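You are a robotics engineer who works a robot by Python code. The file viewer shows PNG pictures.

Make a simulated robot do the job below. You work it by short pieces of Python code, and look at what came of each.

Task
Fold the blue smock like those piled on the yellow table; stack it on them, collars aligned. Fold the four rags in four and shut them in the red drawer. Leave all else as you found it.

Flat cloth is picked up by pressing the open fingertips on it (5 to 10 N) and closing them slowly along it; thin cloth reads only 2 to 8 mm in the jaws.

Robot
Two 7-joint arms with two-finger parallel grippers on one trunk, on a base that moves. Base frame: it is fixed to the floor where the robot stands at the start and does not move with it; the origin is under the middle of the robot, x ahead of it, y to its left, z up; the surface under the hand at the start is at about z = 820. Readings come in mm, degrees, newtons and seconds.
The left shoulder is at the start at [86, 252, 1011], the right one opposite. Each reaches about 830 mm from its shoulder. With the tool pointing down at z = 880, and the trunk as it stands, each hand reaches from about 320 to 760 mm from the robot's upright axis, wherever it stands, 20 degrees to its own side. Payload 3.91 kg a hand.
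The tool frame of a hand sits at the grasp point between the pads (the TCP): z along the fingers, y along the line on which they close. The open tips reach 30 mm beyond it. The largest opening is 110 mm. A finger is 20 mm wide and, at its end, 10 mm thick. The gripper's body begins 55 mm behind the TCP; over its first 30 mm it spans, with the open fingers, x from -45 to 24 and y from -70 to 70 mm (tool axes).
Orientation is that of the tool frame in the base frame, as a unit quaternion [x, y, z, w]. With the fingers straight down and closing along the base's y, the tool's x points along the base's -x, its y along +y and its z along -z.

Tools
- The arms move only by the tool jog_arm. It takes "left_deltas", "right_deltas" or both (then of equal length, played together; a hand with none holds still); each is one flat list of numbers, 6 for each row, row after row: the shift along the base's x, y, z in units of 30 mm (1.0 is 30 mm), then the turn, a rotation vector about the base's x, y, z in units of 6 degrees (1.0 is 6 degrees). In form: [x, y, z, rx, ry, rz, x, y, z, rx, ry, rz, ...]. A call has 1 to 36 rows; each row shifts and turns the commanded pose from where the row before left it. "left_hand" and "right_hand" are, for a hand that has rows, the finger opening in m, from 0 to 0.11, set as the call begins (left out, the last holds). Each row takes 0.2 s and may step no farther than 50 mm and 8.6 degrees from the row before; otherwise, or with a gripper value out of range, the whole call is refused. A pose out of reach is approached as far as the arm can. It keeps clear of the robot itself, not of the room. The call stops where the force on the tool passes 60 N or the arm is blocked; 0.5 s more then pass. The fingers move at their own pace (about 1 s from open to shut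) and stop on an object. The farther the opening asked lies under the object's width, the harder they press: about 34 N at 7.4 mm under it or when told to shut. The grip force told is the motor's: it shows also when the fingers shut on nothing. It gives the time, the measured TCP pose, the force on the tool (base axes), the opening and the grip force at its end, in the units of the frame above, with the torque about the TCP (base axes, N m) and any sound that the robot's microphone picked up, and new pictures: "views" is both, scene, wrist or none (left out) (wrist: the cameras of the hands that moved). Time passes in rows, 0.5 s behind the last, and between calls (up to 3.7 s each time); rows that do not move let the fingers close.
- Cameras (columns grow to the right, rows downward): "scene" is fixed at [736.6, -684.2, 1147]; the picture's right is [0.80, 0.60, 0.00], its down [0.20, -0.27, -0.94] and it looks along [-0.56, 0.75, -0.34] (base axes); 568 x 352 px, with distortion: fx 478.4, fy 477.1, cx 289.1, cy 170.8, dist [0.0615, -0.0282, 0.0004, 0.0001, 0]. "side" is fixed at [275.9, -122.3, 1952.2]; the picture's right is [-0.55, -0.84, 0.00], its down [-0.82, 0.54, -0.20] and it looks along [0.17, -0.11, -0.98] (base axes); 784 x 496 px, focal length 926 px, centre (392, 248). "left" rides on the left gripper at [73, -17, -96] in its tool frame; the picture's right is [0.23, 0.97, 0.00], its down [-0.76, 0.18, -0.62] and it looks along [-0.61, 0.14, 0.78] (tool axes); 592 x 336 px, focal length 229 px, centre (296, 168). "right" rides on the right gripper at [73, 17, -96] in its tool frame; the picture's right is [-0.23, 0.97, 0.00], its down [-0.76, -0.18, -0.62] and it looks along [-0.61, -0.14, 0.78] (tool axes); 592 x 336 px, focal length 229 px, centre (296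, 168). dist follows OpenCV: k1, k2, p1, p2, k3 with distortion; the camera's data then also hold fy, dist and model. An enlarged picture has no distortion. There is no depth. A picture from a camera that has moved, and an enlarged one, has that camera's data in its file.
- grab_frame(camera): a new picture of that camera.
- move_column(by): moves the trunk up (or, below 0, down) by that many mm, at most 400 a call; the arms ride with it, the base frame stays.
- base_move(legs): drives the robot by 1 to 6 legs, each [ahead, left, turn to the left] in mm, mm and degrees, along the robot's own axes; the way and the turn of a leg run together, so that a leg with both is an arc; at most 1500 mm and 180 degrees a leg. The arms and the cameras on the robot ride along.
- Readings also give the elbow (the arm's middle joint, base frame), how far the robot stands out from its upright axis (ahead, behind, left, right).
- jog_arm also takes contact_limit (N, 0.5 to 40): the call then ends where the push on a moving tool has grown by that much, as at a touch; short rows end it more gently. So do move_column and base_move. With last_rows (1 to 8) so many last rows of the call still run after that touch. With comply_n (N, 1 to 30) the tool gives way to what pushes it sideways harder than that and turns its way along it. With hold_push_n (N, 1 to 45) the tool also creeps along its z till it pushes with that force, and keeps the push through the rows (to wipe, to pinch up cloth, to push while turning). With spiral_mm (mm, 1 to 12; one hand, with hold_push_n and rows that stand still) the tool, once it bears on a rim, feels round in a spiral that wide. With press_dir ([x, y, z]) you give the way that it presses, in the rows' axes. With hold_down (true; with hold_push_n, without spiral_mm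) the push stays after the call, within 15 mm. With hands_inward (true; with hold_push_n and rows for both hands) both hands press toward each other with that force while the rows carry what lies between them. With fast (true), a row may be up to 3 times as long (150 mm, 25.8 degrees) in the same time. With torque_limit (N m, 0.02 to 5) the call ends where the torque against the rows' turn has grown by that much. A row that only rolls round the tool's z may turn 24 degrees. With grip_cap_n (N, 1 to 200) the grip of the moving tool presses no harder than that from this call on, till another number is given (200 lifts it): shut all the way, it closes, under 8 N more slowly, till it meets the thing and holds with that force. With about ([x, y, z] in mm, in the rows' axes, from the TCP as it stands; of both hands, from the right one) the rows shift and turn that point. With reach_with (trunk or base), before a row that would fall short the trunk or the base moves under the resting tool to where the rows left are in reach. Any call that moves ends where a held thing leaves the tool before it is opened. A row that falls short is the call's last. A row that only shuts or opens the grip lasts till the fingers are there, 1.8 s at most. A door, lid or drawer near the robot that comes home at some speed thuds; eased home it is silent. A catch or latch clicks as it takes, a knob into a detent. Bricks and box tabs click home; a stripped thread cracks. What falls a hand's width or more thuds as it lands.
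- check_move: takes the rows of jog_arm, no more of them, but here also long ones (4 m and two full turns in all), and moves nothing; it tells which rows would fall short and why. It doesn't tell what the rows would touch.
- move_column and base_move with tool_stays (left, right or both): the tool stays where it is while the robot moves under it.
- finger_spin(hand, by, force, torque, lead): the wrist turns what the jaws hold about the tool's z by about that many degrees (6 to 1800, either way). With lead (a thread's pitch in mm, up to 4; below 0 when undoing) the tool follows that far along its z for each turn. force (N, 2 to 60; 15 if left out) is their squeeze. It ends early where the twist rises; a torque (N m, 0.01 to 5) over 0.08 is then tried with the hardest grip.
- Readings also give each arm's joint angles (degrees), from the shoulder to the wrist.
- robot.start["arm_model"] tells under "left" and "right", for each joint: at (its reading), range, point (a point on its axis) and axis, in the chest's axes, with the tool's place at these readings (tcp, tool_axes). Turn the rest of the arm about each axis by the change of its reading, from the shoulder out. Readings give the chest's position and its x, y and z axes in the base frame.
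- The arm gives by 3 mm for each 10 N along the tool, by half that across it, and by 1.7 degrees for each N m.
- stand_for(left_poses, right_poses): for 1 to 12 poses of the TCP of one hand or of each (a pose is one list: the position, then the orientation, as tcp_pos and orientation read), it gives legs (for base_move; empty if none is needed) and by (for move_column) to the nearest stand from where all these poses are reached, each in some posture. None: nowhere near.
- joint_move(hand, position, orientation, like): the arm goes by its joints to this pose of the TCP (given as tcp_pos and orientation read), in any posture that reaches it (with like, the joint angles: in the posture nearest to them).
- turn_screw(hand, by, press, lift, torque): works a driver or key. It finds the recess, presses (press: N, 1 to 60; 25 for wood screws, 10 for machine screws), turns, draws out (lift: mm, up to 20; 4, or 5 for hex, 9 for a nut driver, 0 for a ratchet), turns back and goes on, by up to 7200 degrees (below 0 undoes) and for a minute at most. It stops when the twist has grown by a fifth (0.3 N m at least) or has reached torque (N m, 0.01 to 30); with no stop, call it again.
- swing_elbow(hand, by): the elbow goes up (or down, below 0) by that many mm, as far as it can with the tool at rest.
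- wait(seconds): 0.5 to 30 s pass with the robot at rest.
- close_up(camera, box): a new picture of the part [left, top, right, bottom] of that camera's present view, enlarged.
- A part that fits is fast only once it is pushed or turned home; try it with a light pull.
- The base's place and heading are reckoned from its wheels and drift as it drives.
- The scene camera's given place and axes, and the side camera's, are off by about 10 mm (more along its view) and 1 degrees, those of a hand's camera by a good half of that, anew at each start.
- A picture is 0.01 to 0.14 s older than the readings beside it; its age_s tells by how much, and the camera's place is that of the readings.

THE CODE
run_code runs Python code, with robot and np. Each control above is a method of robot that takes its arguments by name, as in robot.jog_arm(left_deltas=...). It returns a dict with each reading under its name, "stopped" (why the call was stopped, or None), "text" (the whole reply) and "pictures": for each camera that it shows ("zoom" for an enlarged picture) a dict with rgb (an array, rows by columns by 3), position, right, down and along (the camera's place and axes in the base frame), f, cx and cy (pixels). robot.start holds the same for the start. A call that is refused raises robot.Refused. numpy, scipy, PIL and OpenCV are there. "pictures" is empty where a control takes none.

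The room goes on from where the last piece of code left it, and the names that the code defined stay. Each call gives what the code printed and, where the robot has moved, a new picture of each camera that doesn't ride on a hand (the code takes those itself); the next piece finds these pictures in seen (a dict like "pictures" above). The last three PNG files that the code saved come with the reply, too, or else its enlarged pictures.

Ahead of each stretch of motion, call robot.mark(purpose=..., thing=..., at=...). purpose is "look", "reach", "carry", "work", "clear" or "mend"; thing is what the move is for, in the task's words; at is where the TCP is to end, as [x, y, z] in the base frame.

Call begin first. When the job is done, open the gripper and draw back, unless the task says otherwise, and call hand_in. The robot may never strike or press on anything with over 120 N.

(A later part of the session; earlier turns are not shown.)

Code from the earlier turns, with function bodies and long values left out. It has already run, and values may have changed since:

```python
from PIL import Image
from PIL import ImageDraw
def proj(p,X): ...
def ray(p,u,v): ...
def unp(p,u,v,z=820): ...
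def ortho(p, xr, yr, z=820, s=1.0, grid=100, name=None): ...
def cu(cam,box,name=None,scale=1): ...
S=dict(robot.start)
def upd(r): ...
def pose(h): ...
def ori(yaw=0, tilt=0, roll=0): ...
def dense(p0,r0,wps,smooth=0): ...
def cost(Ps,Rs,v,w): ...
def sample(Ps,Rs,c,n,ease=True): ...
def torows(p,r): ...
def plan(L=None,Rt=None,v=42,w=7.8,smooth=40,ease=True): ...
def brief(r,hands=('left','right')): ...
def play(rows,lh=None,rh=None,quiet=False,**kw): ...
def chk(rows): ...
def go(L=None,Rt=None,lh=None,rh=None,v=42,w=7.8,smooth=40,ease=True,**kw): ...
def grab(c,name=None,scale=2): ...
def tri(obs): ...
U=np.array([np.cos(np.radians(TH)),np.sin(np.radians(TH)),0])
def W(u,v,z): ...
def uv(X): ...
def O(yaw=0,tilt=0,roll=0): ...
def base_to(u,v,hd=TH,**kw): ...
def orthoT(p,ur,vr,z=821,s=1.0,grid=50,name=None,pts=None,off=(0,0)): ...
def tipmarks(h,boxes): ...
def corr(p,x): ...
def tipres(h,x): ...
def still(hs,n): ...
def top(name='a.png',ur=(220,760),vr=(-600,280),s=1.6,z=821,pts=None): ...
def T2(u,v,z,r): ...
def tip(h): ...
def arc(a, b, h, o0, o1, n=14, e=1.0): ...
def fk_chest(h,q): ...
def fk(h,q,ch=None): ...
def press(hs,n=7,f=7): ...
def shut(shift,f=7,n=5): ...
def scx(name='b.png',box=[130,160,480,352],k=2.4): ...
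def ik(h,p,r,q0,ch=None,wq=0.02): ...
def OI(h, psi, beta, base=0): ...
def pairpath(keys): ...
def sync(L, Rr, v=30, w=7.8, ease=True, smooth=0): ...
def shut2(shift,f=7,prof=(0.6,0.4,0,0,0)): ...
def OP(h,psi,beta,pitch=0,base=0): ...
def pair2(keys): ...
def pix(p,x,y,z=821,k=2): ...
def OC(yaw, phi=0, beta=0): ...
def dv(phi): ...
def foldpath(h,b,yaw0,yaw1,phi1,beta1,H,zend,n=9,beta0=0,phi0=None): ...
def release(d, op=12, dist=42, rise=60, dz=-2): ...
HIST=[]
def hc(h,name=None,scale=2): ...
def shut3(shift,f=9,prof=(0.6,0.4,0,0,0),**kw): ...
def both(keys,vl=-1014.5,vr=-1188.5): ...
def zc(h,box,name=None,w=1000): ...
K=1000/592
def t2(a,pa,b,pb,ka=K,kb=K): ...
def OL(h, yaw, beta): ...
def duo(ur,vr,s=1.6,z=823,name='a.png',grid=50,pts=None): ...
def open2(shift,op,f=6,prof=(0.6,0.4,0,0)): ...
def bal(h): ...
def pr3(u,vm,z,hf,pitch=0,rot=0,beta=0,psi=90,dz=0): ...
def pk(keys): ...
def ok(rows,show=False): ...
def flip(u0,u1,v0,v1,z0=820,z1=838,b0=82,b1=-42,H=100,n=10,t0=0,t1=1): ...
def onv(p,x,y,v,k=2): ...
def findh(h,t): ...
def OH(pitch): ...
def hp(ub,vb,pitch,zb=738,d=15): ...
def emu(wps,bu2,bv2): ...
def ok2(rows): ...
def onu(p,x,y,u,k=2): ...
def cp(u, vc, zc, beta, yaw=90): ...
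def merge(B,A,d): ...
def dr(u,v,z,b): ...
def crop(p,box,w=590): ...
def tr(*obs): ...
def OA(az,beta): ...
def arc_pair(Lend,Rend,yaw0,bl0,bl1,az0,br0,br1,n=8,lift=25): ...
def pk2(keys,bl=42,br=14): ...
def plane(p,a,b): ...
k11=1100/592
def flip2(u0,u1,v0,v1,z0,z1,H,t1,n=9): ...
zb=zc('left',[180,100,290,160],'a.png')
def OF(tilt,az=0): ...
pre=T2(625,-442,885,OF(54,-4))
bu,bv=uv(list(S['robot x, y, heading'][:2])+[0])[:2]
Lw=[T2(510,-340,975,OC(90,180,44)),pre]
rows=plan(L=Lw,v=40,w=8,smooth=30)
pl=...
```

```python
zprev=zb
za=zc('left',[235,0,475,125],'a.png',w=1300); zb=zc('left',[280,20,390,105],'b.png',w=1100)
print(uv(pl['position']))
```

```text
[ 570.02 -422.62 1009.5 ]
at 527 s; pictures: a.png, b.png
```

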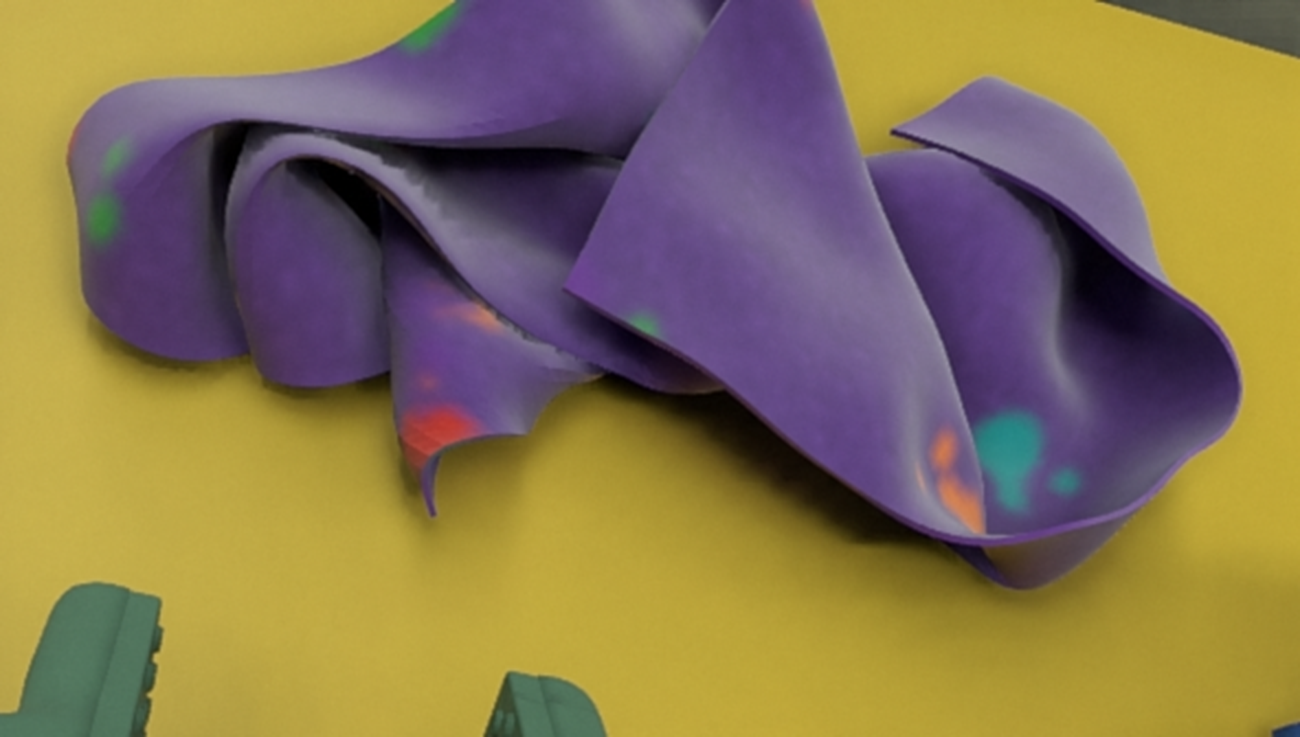

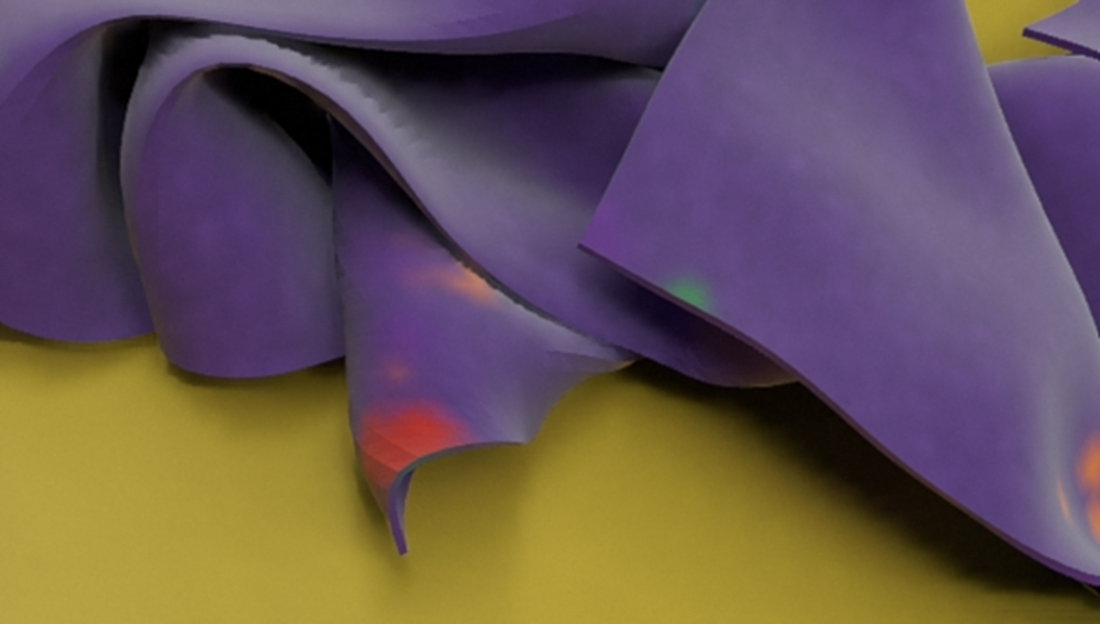

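```python
k13=1300/592
for z in (845,860,875):
    c=pix(za,568,290,z,k13); a=pix(za,700,365,z,k13); b=pix(za,640,130,z,k13)
    print(z,c.round(),'near hem az',np.degrees(np.arctan2(*(a-c)[::-1])).round(),'far hem az',np.degrees(np.arctan2(*(b-c)[::-1])).round())
print('tip corner',t2(za,(433,515),zprev,(633,228),k13,K))
print('orange',t2(za,(955,495),zprev,(281,224),k13,K))
print('right loop',t2(za,(1240,385),zprev,(72,236),k13,K))
print('green',t2(za,(102,217),zprev,(831,361),k13,K))
orthoT(pl,(660,860),(-640,-360),z=855,s=4,name='a.png')
```

```text
845 [ 726. -484.] near hem az -112.0 far hem az -19.0
860 [ 711. -478.] near hem az -112.0 far hem az -19.0
875 [ 697. -472.] near hem az -112.0 far hem az -19.0
tip corner (array([ 693.3, -470.1,  824.4]), 4.9)
orange (array([ 709.3, -564.7,  835.2]), 5.1)
right loop (array([ 746.8, -629.9,  835. ]), 4.2)
green (array([ 726.4, -409.7,  839.2]), 5.8)
at 527 s; pictures: a.png
```

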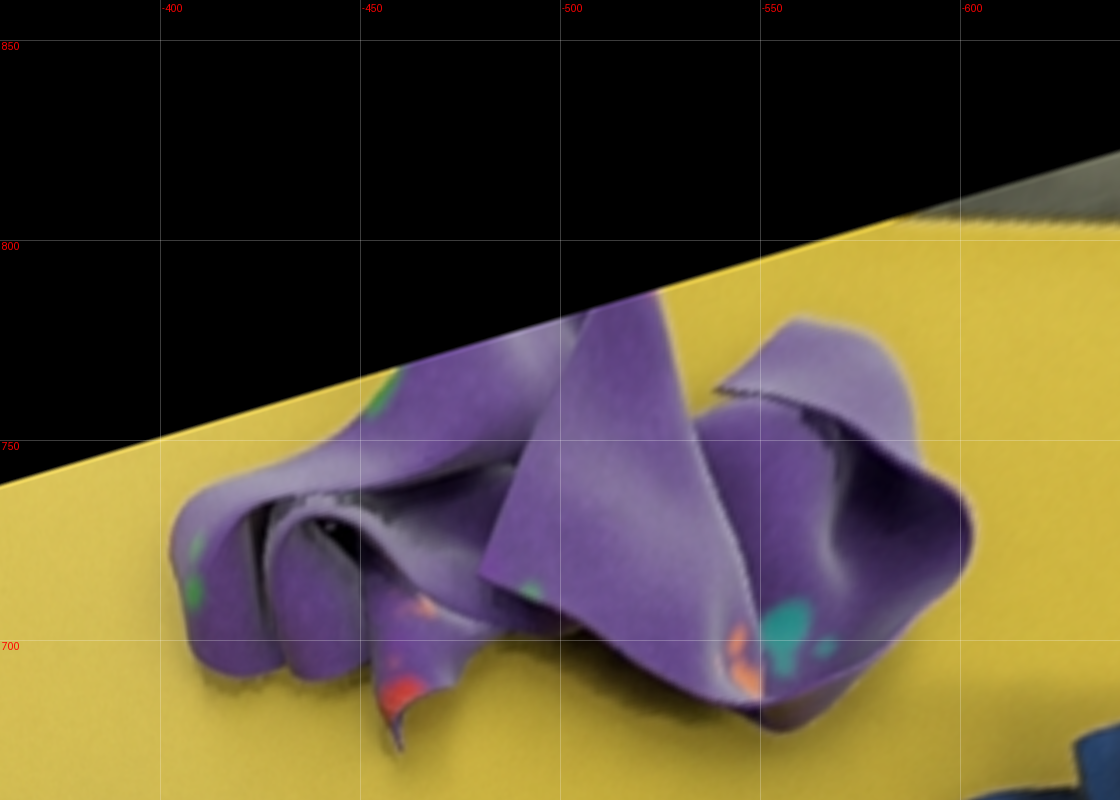

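```python
def OS(az,beta): return OC(az+90,az+180,beta)  # points to azimuth az, jaws one over the other, camera on the right-hand side
print(uv(OS(-38,58).apply([0,0,1])),uv(OS(-38,58).apply([1,0,0])))
c=np.array([720,-482.]); az=-38
pre=T2(*(c-dv(az)*42),882,OS(az,56)); fin=T2(*(c+dv(az)*22),846,OS(az,56))
print(ok2(plan(L=[pre,fin],v=30,w=7.5,smooth=5)))
```

```text
[ 0.67 -0.52 -0.53] [-0.62 -0.79  0.  ]
left hand would fall short: row 18, 19 (row 18: the arm is stretched; short by 28.0 mm and 0.0 degrees; the last pose is in reach with the trunk moved by -150.0 mm; with
at 527 s; pictures: scene, side
```

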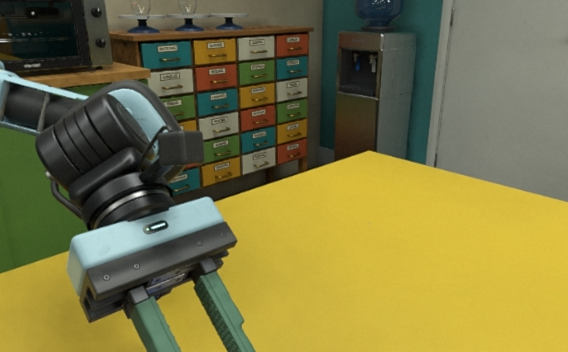

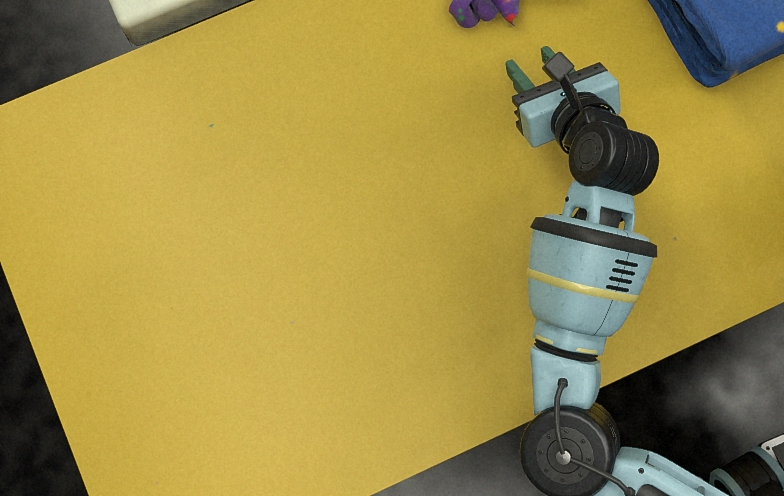

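```python
pre0=(pre[0]-50*U,pre[1]); print(ok2(plan(L=[pre0,(fin[0]-50*U+10*U,fin[1])],v=30,w=7.5,smooth=5)))
rows=plan(L=[pre0],v=30,w=7.8)
if ok(rows):
    robot.mark(purpose='reach',thing='purple rag',at=[float(x) for x in pre[0]])
    r=play(rows,lh=30); p1=hc('left','a.png')
    base_to(bu+50,bv); bu,bv=uv(list(S['robot x, y, heading'][:2])+[0])[:2]
    pl=hc('left','b.png'); print(tip('left'),uv(pl['position']))
```

```text
OK
stopped: None t 530.4
  left [540.8, -531.8, 899.0] F [-0.1, -0.5, 0.1] w 29.9 g 0.1 J [114.7, 39.6, -71.6, 63.5, -82.6, 43.9, -113.8] elb [157.1, -284.0, 975.0]
  | left joints allow a turn about the tool's z of: [50.0, -330.0]
stopped: None t 531.6
  left [589.8, -537.4, 897.7] F [0.3, -0.2, 0.3] w 29.9 g 0.1 J [114.7, 39.6, -71.7, 63.5, -82.7, 43.8, -113.7] elb [204.9, -290.0, 975.1]
  right [203.4, -749.4, 887.2] F [0.7, 0.7, 0.4] w 28.1 g 0.1 J [110.7, 23.6, -65.1, 116.7, -93.4, 92.7, -90.5] elb [117.1, -1088.8, 948.9]
[-218.1, -668.6, -9.0] [-110.82 -694.49    0.  ] [810.0, 320.0, 520.0, 430.0]
[ 686.12 -453.89  880.89] [ 574.54 -449.96  959.78]
at 532 s; pictures: scene, side, a.png, b.png
```

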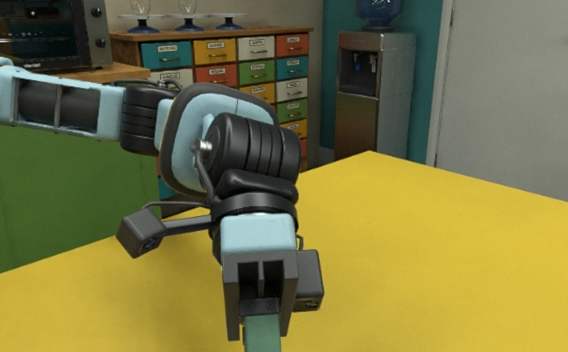

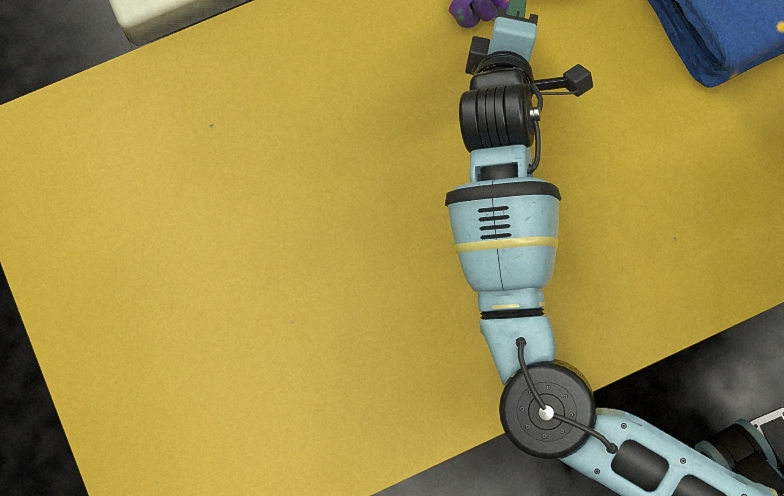

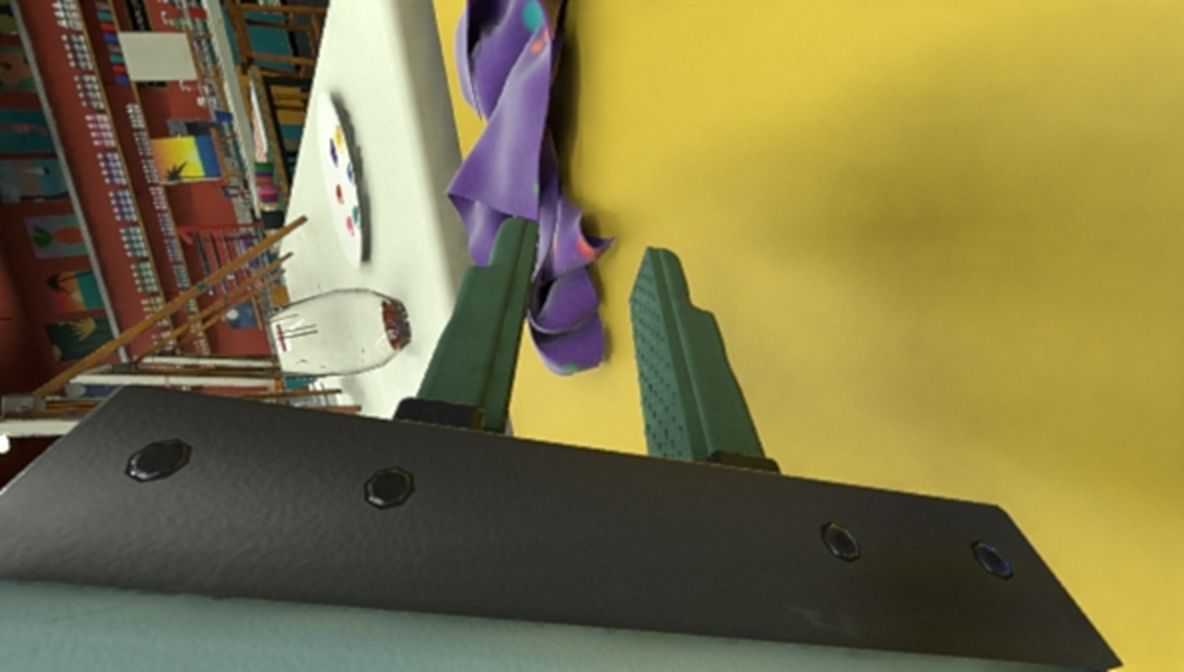

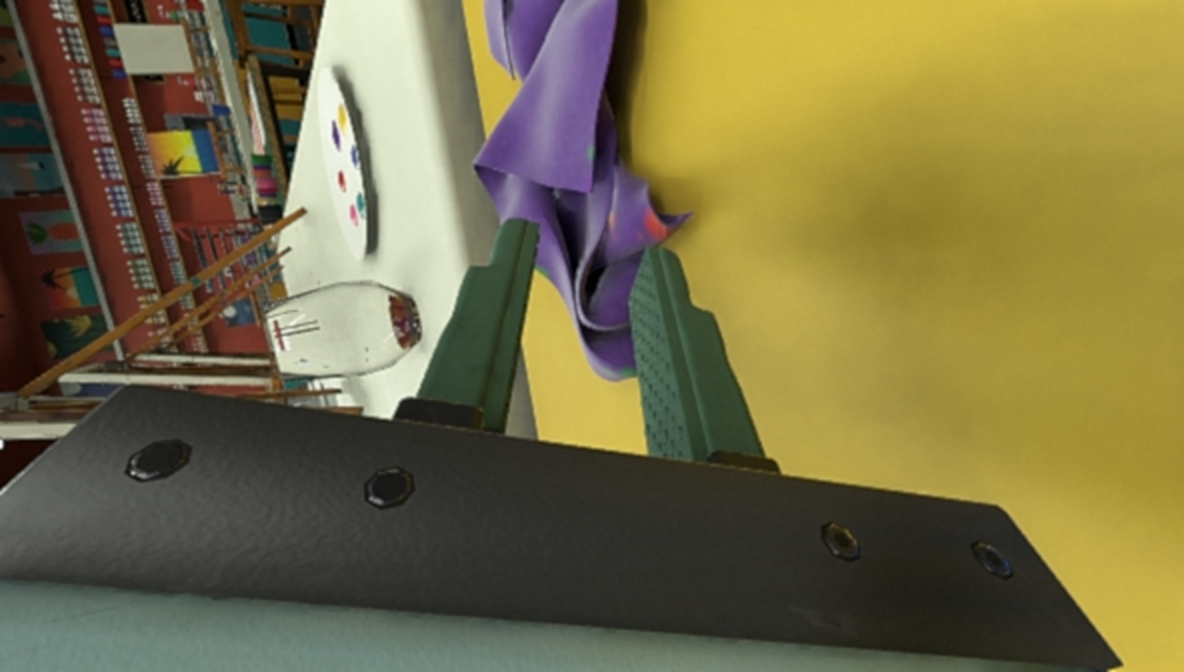

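```python
zc2=zc('left',[225,30,365,170],'a.png',w=1100)
p0,r0=pose('left'); ptop=[x for x in HIST if x[0]=='left'][-3][2]; print(uv(ptop['position']))
for n,a_,b_,c_ in [('corner',(680,104),(537,221),(590,192)),('green',(708,120),(536,188),(592,152)),('tipc',(629,191),(613,238),(692,212)),('orange',(648,116),(554,229),(611,220)),('apex',None,(446,191),(473,164))]:
    obs=[(p,*q) for p,q in ((ptop,a_),(p1,b_),(pl,c_)) if q is not None]
    X,e=tr(*obs); print(n,X,e,(r0.inv().apply(W(*X)-p0)-[0,0,30]).round(1))
```

```text
[ 570.02 -422.62 1009.5 ]
corner [ 725.9 -483.   846.5] [0.2, 0.2, 0.4] [-1.8  0.9 60.1]
green [ 720.5 -496.9  846.7] [0.5, 0.7, 0.4] [12.5 -1.7 63.6]
tipc [ 689.3 -466.7  829.9] [0.9, 0.8, 0.5] [ 7.9 36.4 37.2]
orange [ 726.1 -473.8  837. ] [2.5, 4.7, 2.7] [-9.2 11.8 60.8]
apex [ 807.5 -517.2  858.7] [0.6, 0.6] [-25.1 -57.1 123.8]
at 532 s; pictures: a.png
```

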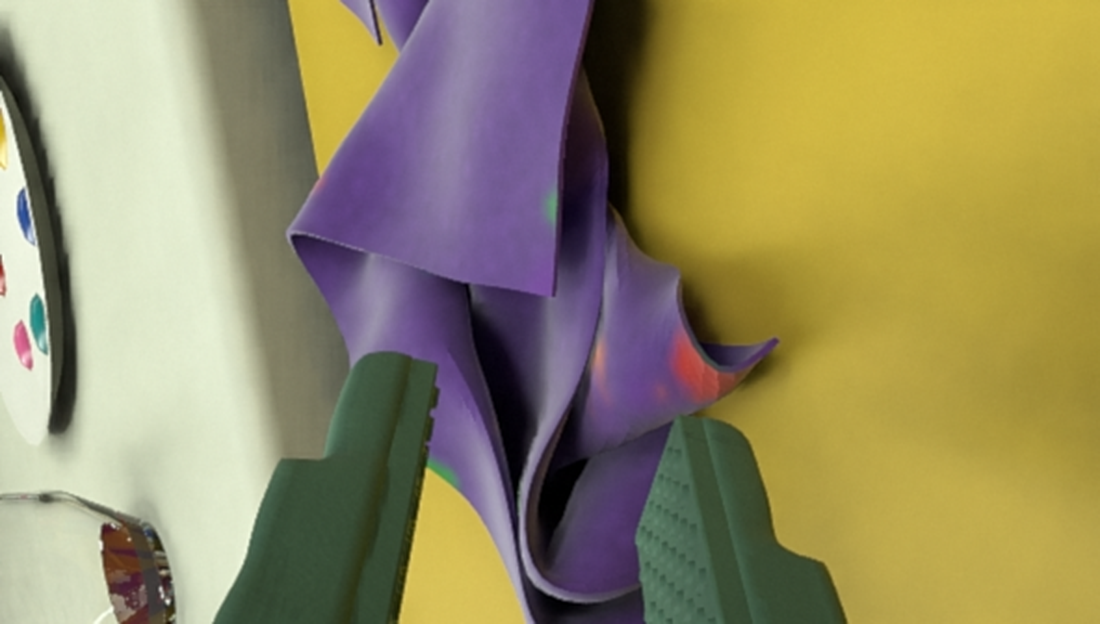

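```python
im=Image.open('a.png').convert('RGB'); d=ImageDraw.Draw(im)
for xy,col in [((450,262),'red'),((500,315),'lime'),((560,352),'cyan'),((640,382),'white'),((700,393),'orange')]:
    for z in range(822,852,4):
        q=pix(za,*xy,z,k13); s=proj(zc2,W(*q,z))*k11; d.ellipse([s[0]-2,s[1]-2,s[0]+2,s[1]+2],fill=col)
        if z in(822,838): d.text((s[0]+3,s[1]-12),str(z),fill=col)
    print(col,[tuple(pix(za,*xy,z,k13).round()) for z in (826,838)])
im.crop((400,50,850,520)).resize((1125,1175),Image.LANCZOS).save('b.png')
```

```text
red [(np.float64(744.0), np.float64(-468.0)), (np.float64(733.0), np.float64(-465.0))]
lime [(np.float64(735.0), np.float64(-478.0)), (np.float64(724.0), np.float64(-474.0))]
cyan [(np.float64(730.0), np.float64(-489.0)), (np.float64(719.0), np.float64(-485.0))]
white [(np.float64(727.0), np.float64(-505.0)), (np.float64(716.0), np.float64(-500.0))]
orange [(np.float64(727.0), np.float64(-517.0)), (np.float64(716.0), np.float64(-511.0))]
at 532 s; pictures: b.png
```

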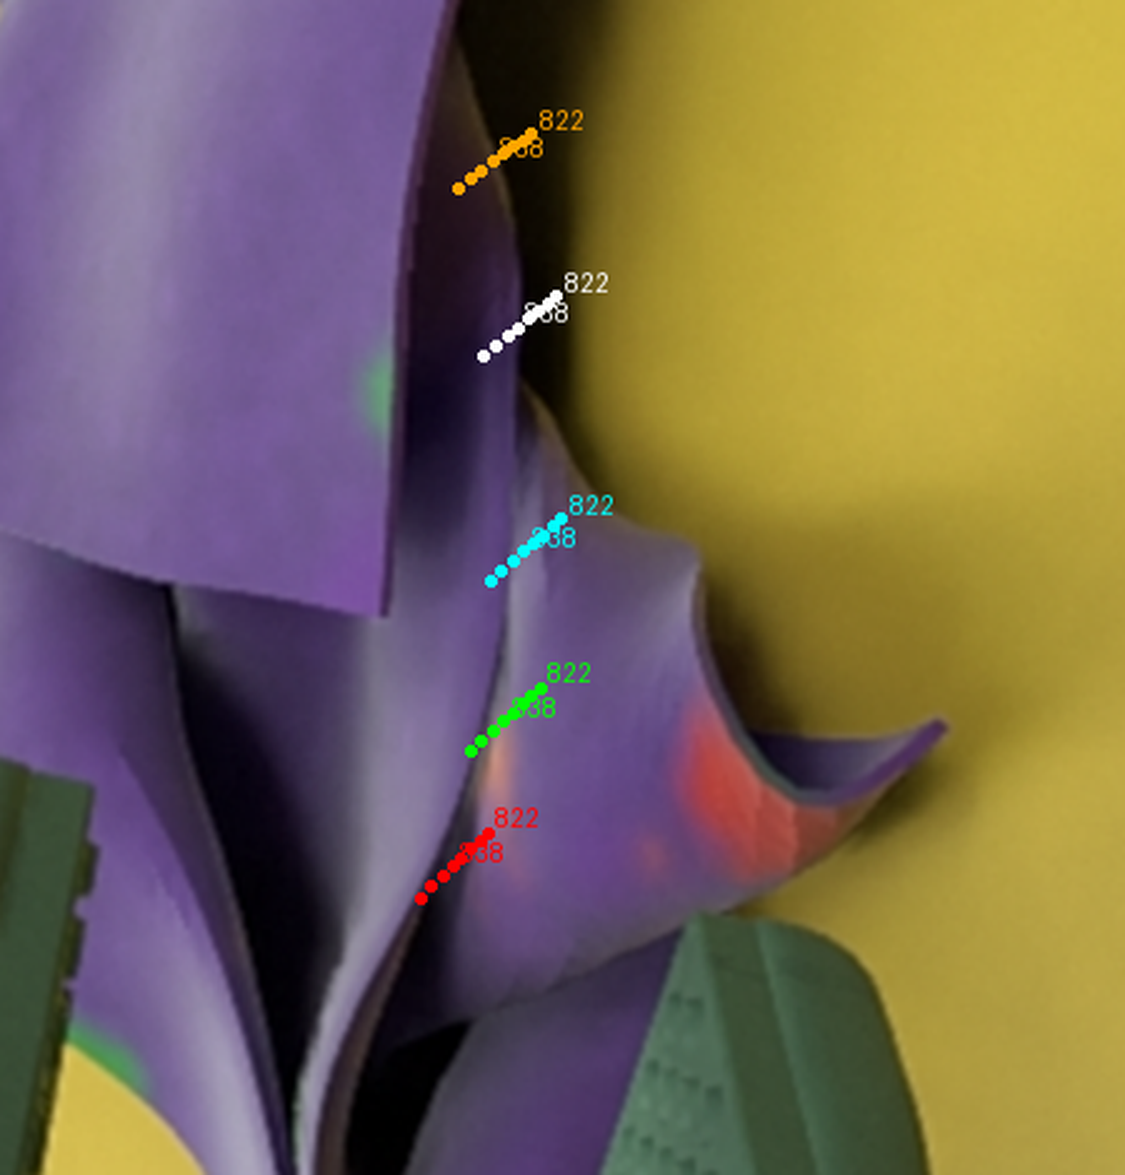

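```python
def curve3(pa,ka,ptsa,pb,kb,polyb,zr=(815,880)):
    P=np.array(polyb,float); t=np.linspace(0,1,60); D=np.vstack([P[i]+(P[i+1]-P[i])*t[:,None] for i in range(len(P)-1)])
    out=[]
    for xy in ptsa:
        best=None
        for z in np.arange(*zr,0.5):
            q=pix(pa,*xy,z,ka); s=proj(pb,W(*q,z))*kb; e=np.min(np.linalg.norm(D-s,axis=1))
            if best is None or e<best[0]: best=(e,q,z)
        out.append(np.r_[best[1],best[2]]); print(xy,out[-1].round(1),round(best[0],1))
    return out
print('flap near hem'); h=curve3(za,k13,[(568,290),(640,335),(720,385),(760,420),(800,450),(850,485)],zc2,k11,[(553,295),(557,220),(562,150),(574,90),(590,20),(594,0)])
print('band'); b=curve3(za,k13,[(450,262),(500,315),(560,352),(640,382),(700,393)],zc2,k11,[(545,480),(580,390),(602,300),(608,200),(604,140),(585,75)])
print('table',tr((ptop,1024,218),(ptop,1024,218)) if 0 else '')
print('third corner',t2(za,(892,131),zc2,(380,43),k13,k11))
print('arch',t2(za,(528,434),zc2,(680,272),k13,k11),t2(za,(435,425),zc2,(700,372),k13,k11),t2(za,(433,515),zc2,(778,340),k13,k11))
```

```text
flap near hem
(568, 290) [ 720.8 -481.8  850. ] 0.2
(640, 335) [ 712.3 -492.8  853. ] 0.5
(720, 385) [ 707.6 -507.4  851. ] 0.3
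(760, 420) [ 702.8 -514.6  850.5] 0.0
(800, 450) [ 695.8 -519.3  854. ] 10.7
(850, 485) [ 672.8 -511.9  877.5] 74.9
band
(450, 262) [ 727.8 -463.6  843.5] 0.2
(500, 315) [ 714.8 -471.   848.5] 0.4
(560, 352) [ 714.4 -483.   843.5] 0.3
(640, 382) [ 715.9 -499.3  838.5] 0.2
(700, 393) [ 716.  -510.4  838.5] 0.5
table 
third corner (array([ 778.7, -548.1,  842.2]), 0.2)
arch (array([ 704. , -480.8,  835.5]), 0.4) (array([ 701.1, -464. ,  837.1]), 0.1) (array([ 688.6, -466.2,  831.1]), 0.5)
at 532 s; pictures: none, as the robot has not moved
```

```python
rr=OS(-38,61); op=24
def lowE(E,op=op): 
    X=W(*E)-rr.apply([0,op/2,30]); return (X,rr)
H=np.array([713,-498.5])
Lw=[lowE((*(H-dv(-38)*20),851)),lowE((*(H-dv(-38)*8),845.5)),lowE((*(H+dv(-38)*12),845.5))]
rows=plan(L=Lw,v=12,w=4,smooth=6); print(len(rows['left']))
if ok(rows):
    robot.mark(purpose='reach',thing='purple rag',at=[float(x) for x in Lw[-1][0]])
    r=play(rows,lh=op); pl=hc('left','a.png'); zb=zc('left',[225,50,365,190],'b.png',w=1100); print(tip('left'))
```

```text
8
stopped: None t 533.8
  left [620.1, -597.6, 871.5] F [0.1, -0.3, 0.0] w 23.9 g 0.1 J [111.6, 28.2, -69.1, 51.0, -81.4, 37.0, -121.1] elb [225.1, -352.0, 954.1]
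  | left joints allow a turn about the tool's z of: [50.0, -350.0]
[ 726.58 -509.38  856.88]
at 534 s; pictures: scene, side, a.png, b.png
```

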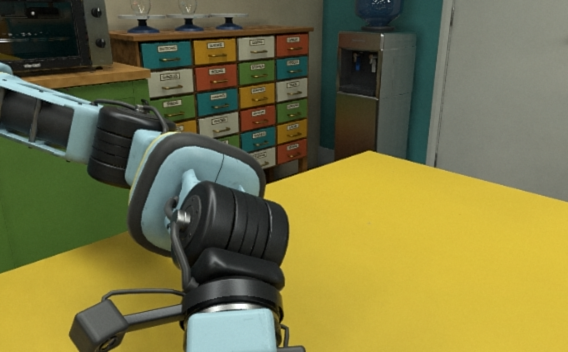

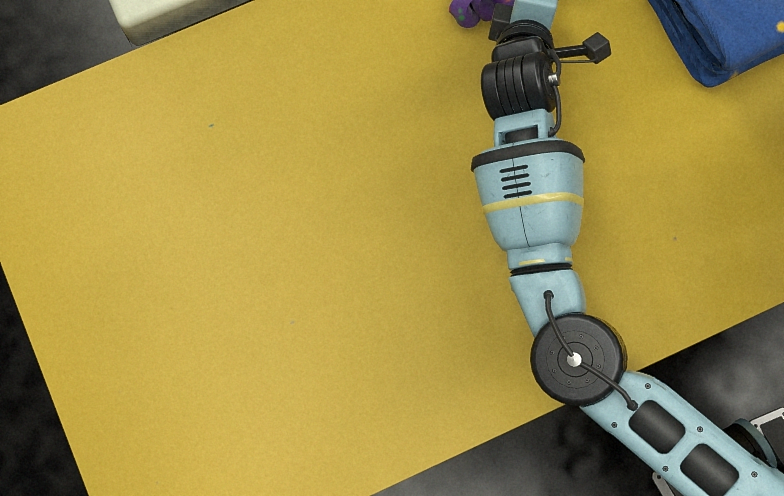

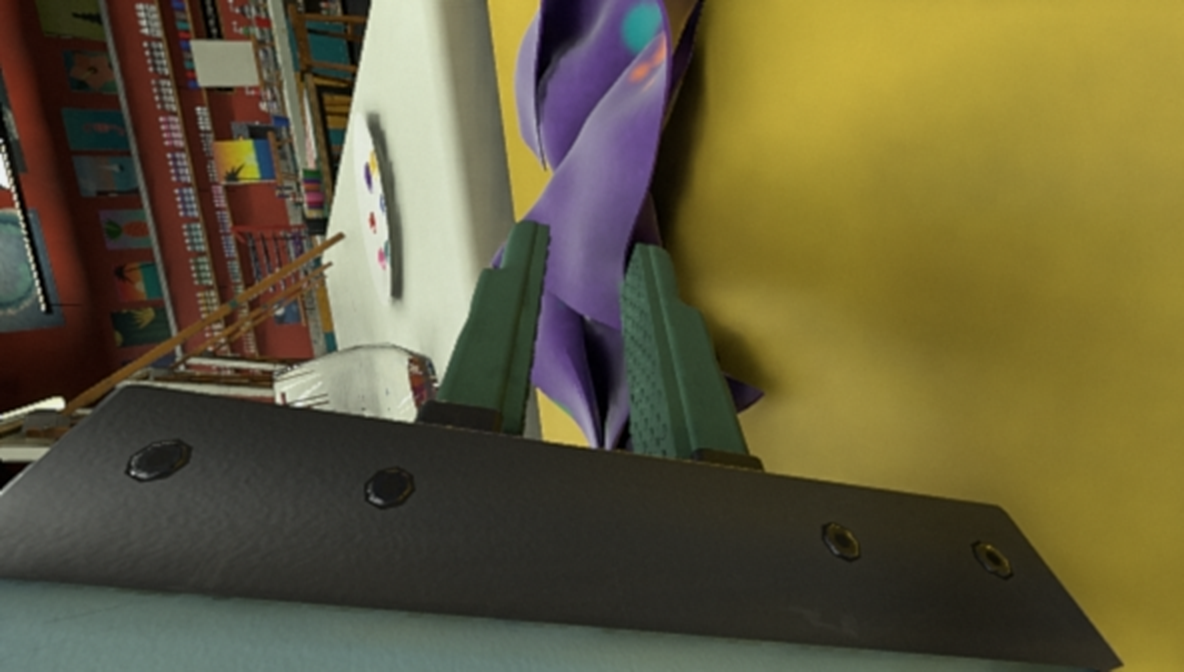

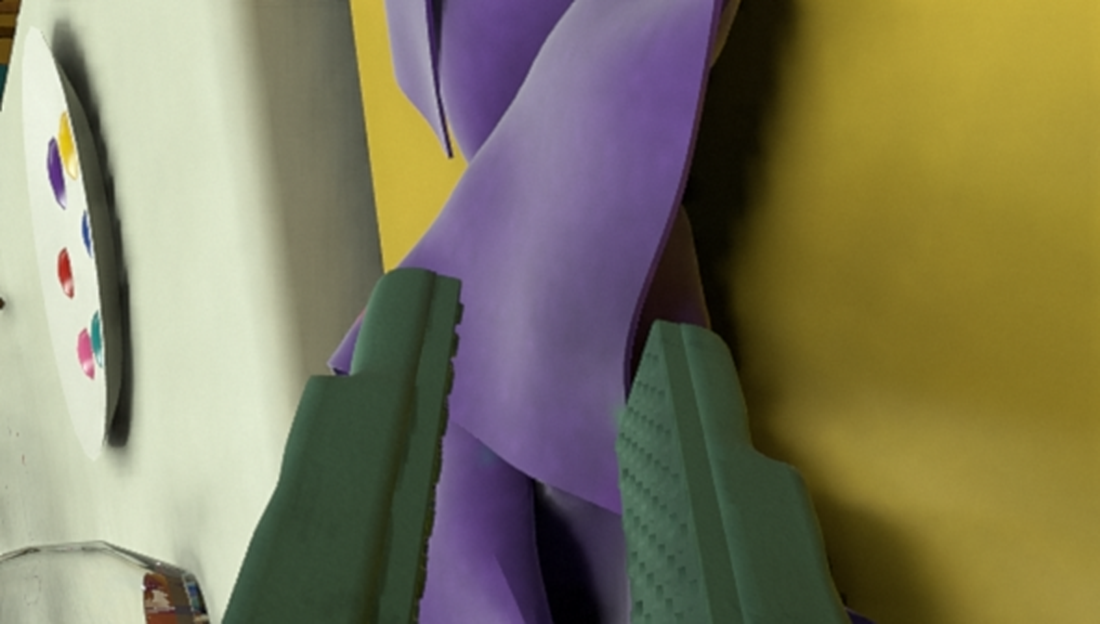

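```python
im=Image.open('b.png').convert('RGB'); d=ImageDraw.Draw(im)
for X,col in [((725.9,-483,846.5),'red'),((720.5,-496.9,846.7),'lime'),((712.3,-492.8,853),'white'),((707.6,-507.4,851),'white'),((702.8,-514.6,850.5),'white'),((807.5,-517.2,858.7),'cyan'),((778.7,-548.1,842.2),'cyan'),((715.9,-499.3,838.5),'orange'),((716,-510.4,838.5),'orange')]:
    s=proj(zb,W(*X))*k11; d.ellipse([s[0]-5,s[1]-5,s[0]+5,s[1]+5],outline=col,width=2)
p0,r0=pose('left')
for q in [(10,12,30),(-10,12,30),(10,-12,30),(-10,-12,30)]:
    s=proj(zb,p0+r0.apply(q))*k11; d.rectangle([s[0]-3,s[1]-3,s[0]+3,s[1]+3],fill='yellow'); print(uv(p0+r0.apply(q)).round(1))
im.save('a.png')
z=robot.close_up(camera='left',box=[290,105,345,175])['pictures']['zoom']; Image.fromarray(z['rgb']).resize((1184,672),Image.LANCZOS).save('b.png')
```

```text
[ 715.8 -513.6  846.4]
[ 728.2 -497.9  846.4]
[ 725.  -520.9  867.3]
[ 737.3 -505.1  867.4]
at 534 s; pictures: a.png, b.png
```

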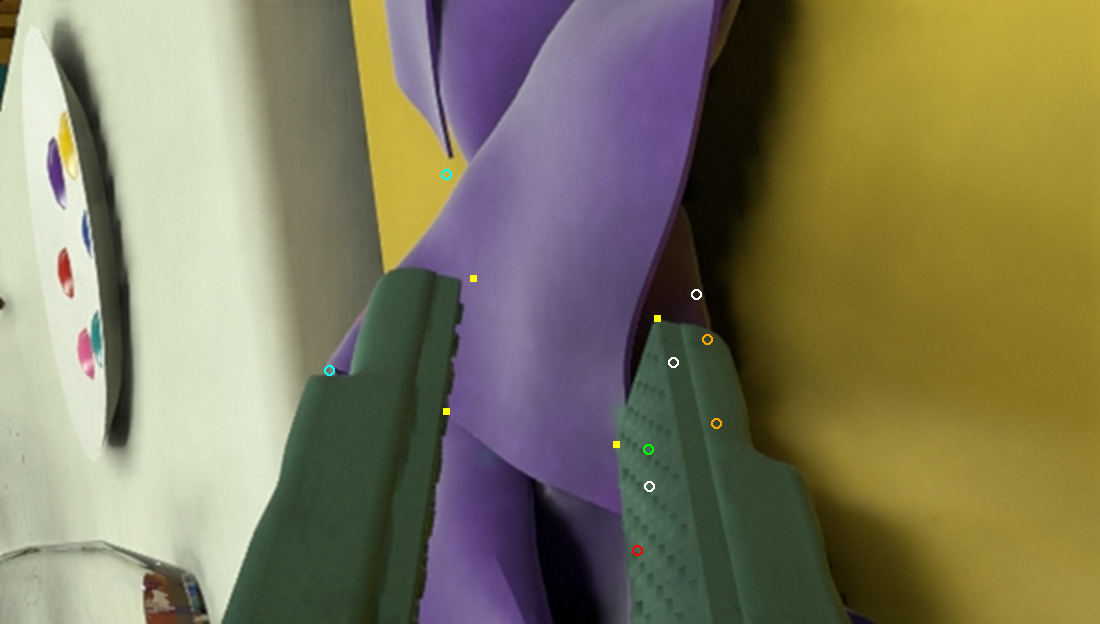

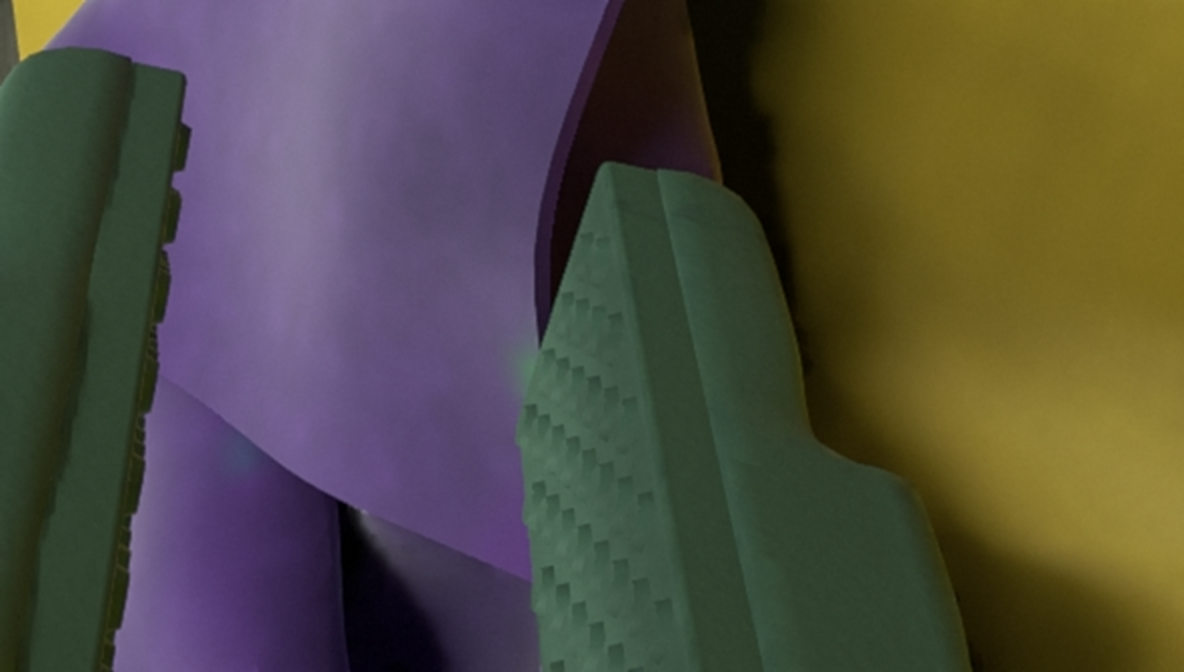

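```python
f=dv(-38); rt=dv(-128)
def st(a,b,c): return np.r_[W(*(f*a+rt*b),c)/30,0,0,0]
rows={'left':np.array([st(-7,5,-2),st(-2,7,-4),st(6,0,0),st(7,0,0)])}
if ok(rows):
    robot.mark(purpose='mend',thing='purple rag',at=[float(x) for x in p0+W(*(f*4+rt*12),-6)])
    r=play(rows); pl=hc('left'); zb=zc('left',[225,50,365,190],'a.png',w=1100); print(tip('left'))
```

```text
stopped: None t 535.1
  left [614.3, -608.6, 865.2] F [0.1, -0.4, 0.4] w 23.9 g 0.1 J [111.1, 28.2, -70.3, 53.1, -83.2, 35.4, -118.2] elb [224.2, -352.0, 951.2]
  | left joints allow a turn about the tool's z of: [50.0, -350.0]
[ 722.53 -521.24  850.61]
at 535 s; pictures: scene, side, a.png
```

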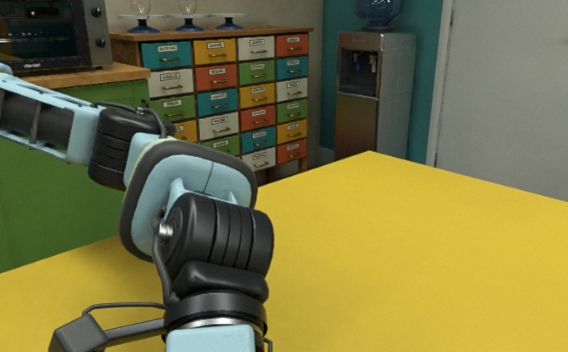

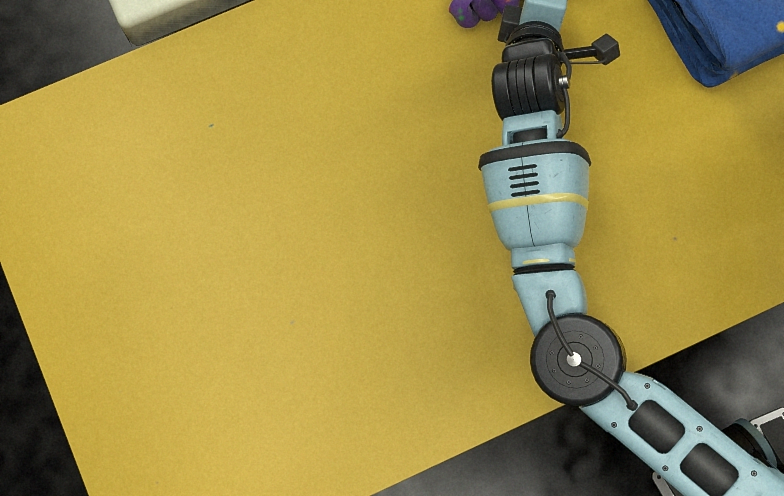

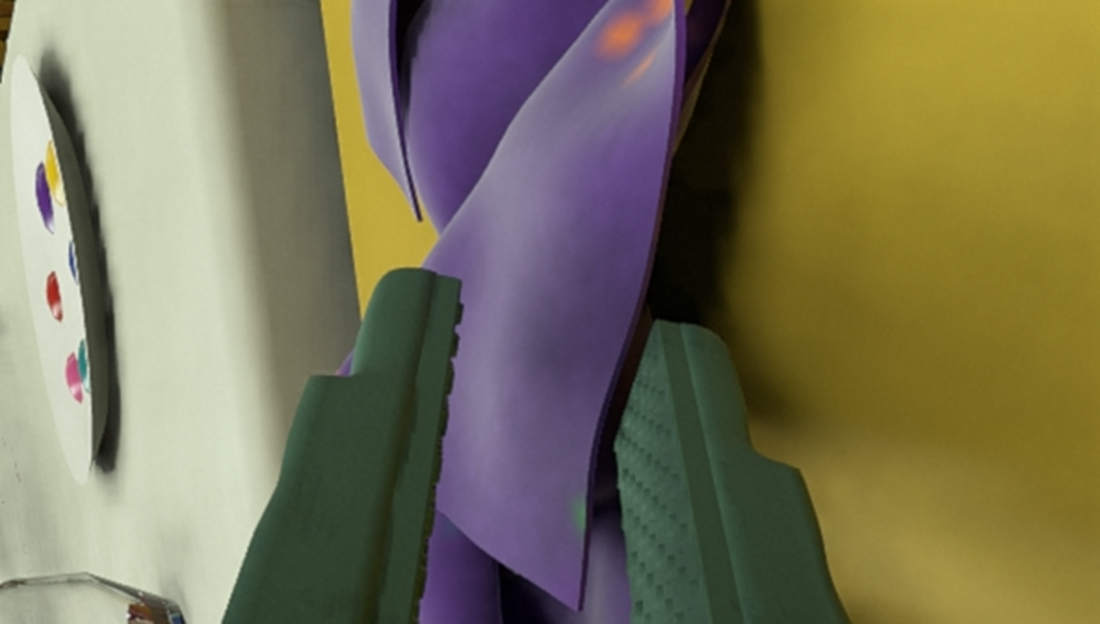

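```python
p0,r0=pose('left')
for n,xy,zs in [('corner',(581,610),(844,847,850)),('green',(579,515),(845,848,851)),('hemL',(597,450),(847,850,853)),('hemR',(638,322),(847,850,853))]:
    for z in zs:
        q=pix(zb,*xy,z,k11); print(n,z,q.round(1),(r0.inv().apply(W(*q,z)-p0)-[0,0,30]).round(1))
```

```text
corner 844 [ 732.1 -485.8] [-33.8  12.8  -9.4]
corner 847 [ 727.2 -486.8] [-29.9  11.8 -13.7]
corner 850 [ 722.2 -487.9] [-26.   10.7 -17.9]
green 845 [ 728.  -500.1] [-20.    9.2  -4.9]
green 848 [ 723.2 -500.6] [-16.6   8.3  -9.4]
green 851 [ 718.4 -501.1] [-13.2   7.3 -13.9]
hemL 847 [ 718.5 -509.2] [-7.   8.3 -7.5]
hemL 850 [ 713.9 -509.4] [ -4.    7.4 -12. ]
hemL 853 [ 709.4 -509.5] [ -1.    6.5 -16.5]
hemR 847 [ 706.5 -524.2] [12.2  8.4 -7.6]
hemR 850 [ 702.4 -523.7] [ 14.4   7.5 -12.2]
hemR 853 [ 698.3 -523.3] [ 16.6   6.5 -16.7]
at 535 s; pictures: none, as the robot has not moved
```

```python
rows={'left':np.array([st(3,-5,3),st(1,-7,3),st(0,-5,3)])}
if ok(rows):
    robot.mark(purpose='reach',thing='purple rag',at=[float(x) for x in p0+W(*(f*4-rt*17),9)])
    r=play(rows,quiet=True); pl=hc('left'); zb=zc('left',[225,50,365,190],'a.png',w=1100); print(tip('left'))
```

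```text
[ 736.15 -510.42  859.69]
at 536 s; pictures: scene, side, a.png
```

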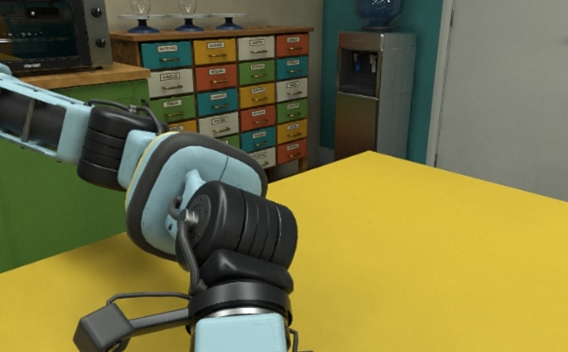

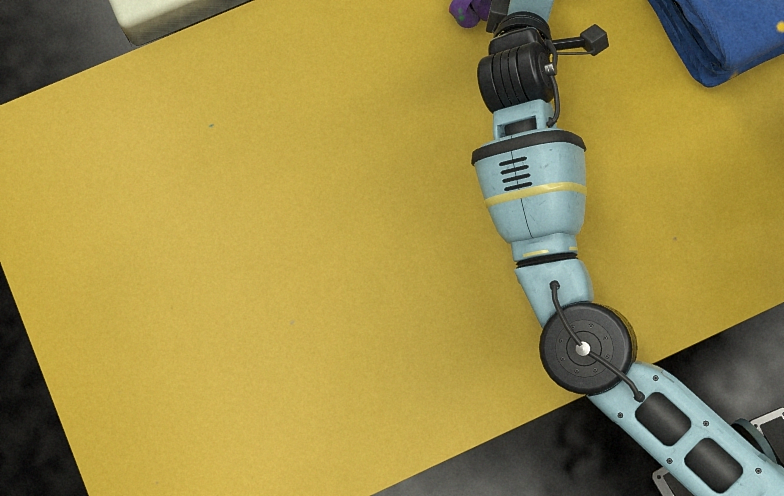

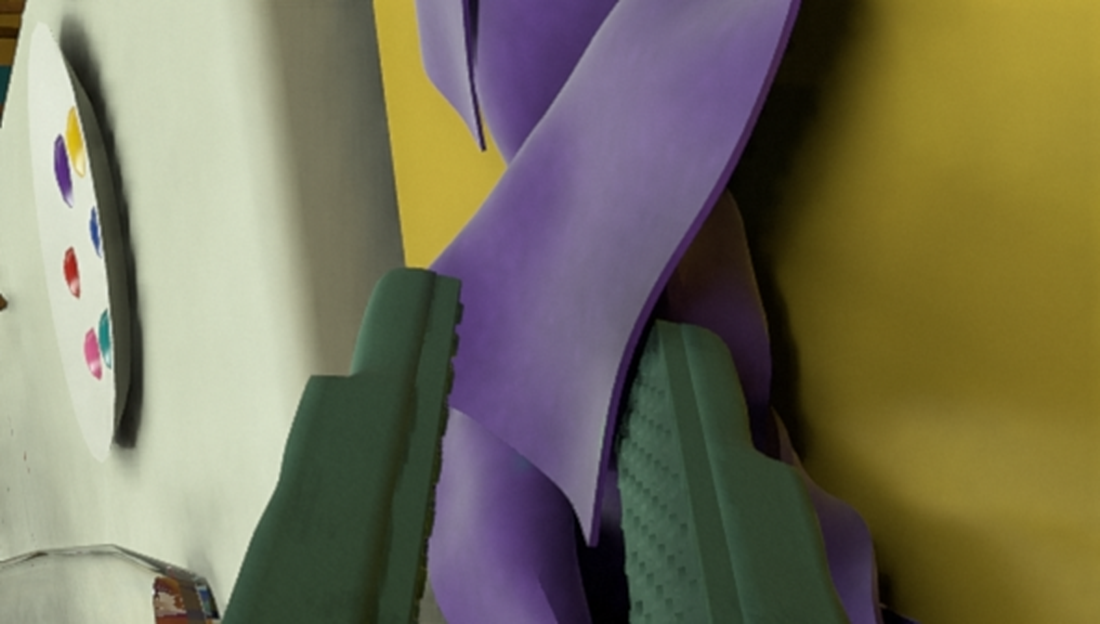

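```python
r=play(still(['left'],1),lh=0); pl=hc('left'); zb=zc('left',[225,50,365,190],'a.png',w=1100); print(tip('left'))
p0,r0=pose('left')
for d_ in (0,10,20): print(d_,(proj(zb,p0+r0.apply([10,0,30-d_]))*k11).round())
```

```text
stopped: None t 536.8
  left [629.5, -600.1, 874.4] F [0.2, -0.5, 0.1] w 1.8 g 33.8 J [112.3, 25.5, -67.7, 45.9, -80.0, 38.4, -124.7] elb [229.1, -367.1, 956.9]
  | left joints allow a turn about the tool's z of: [40.0, -340.0]
[ 736.25 -510.4   859.79]
0 [566. 297.]
10 [566. 335.]
20 [567. 378.]
at 537 s; pictures: scene, side, a.png
```

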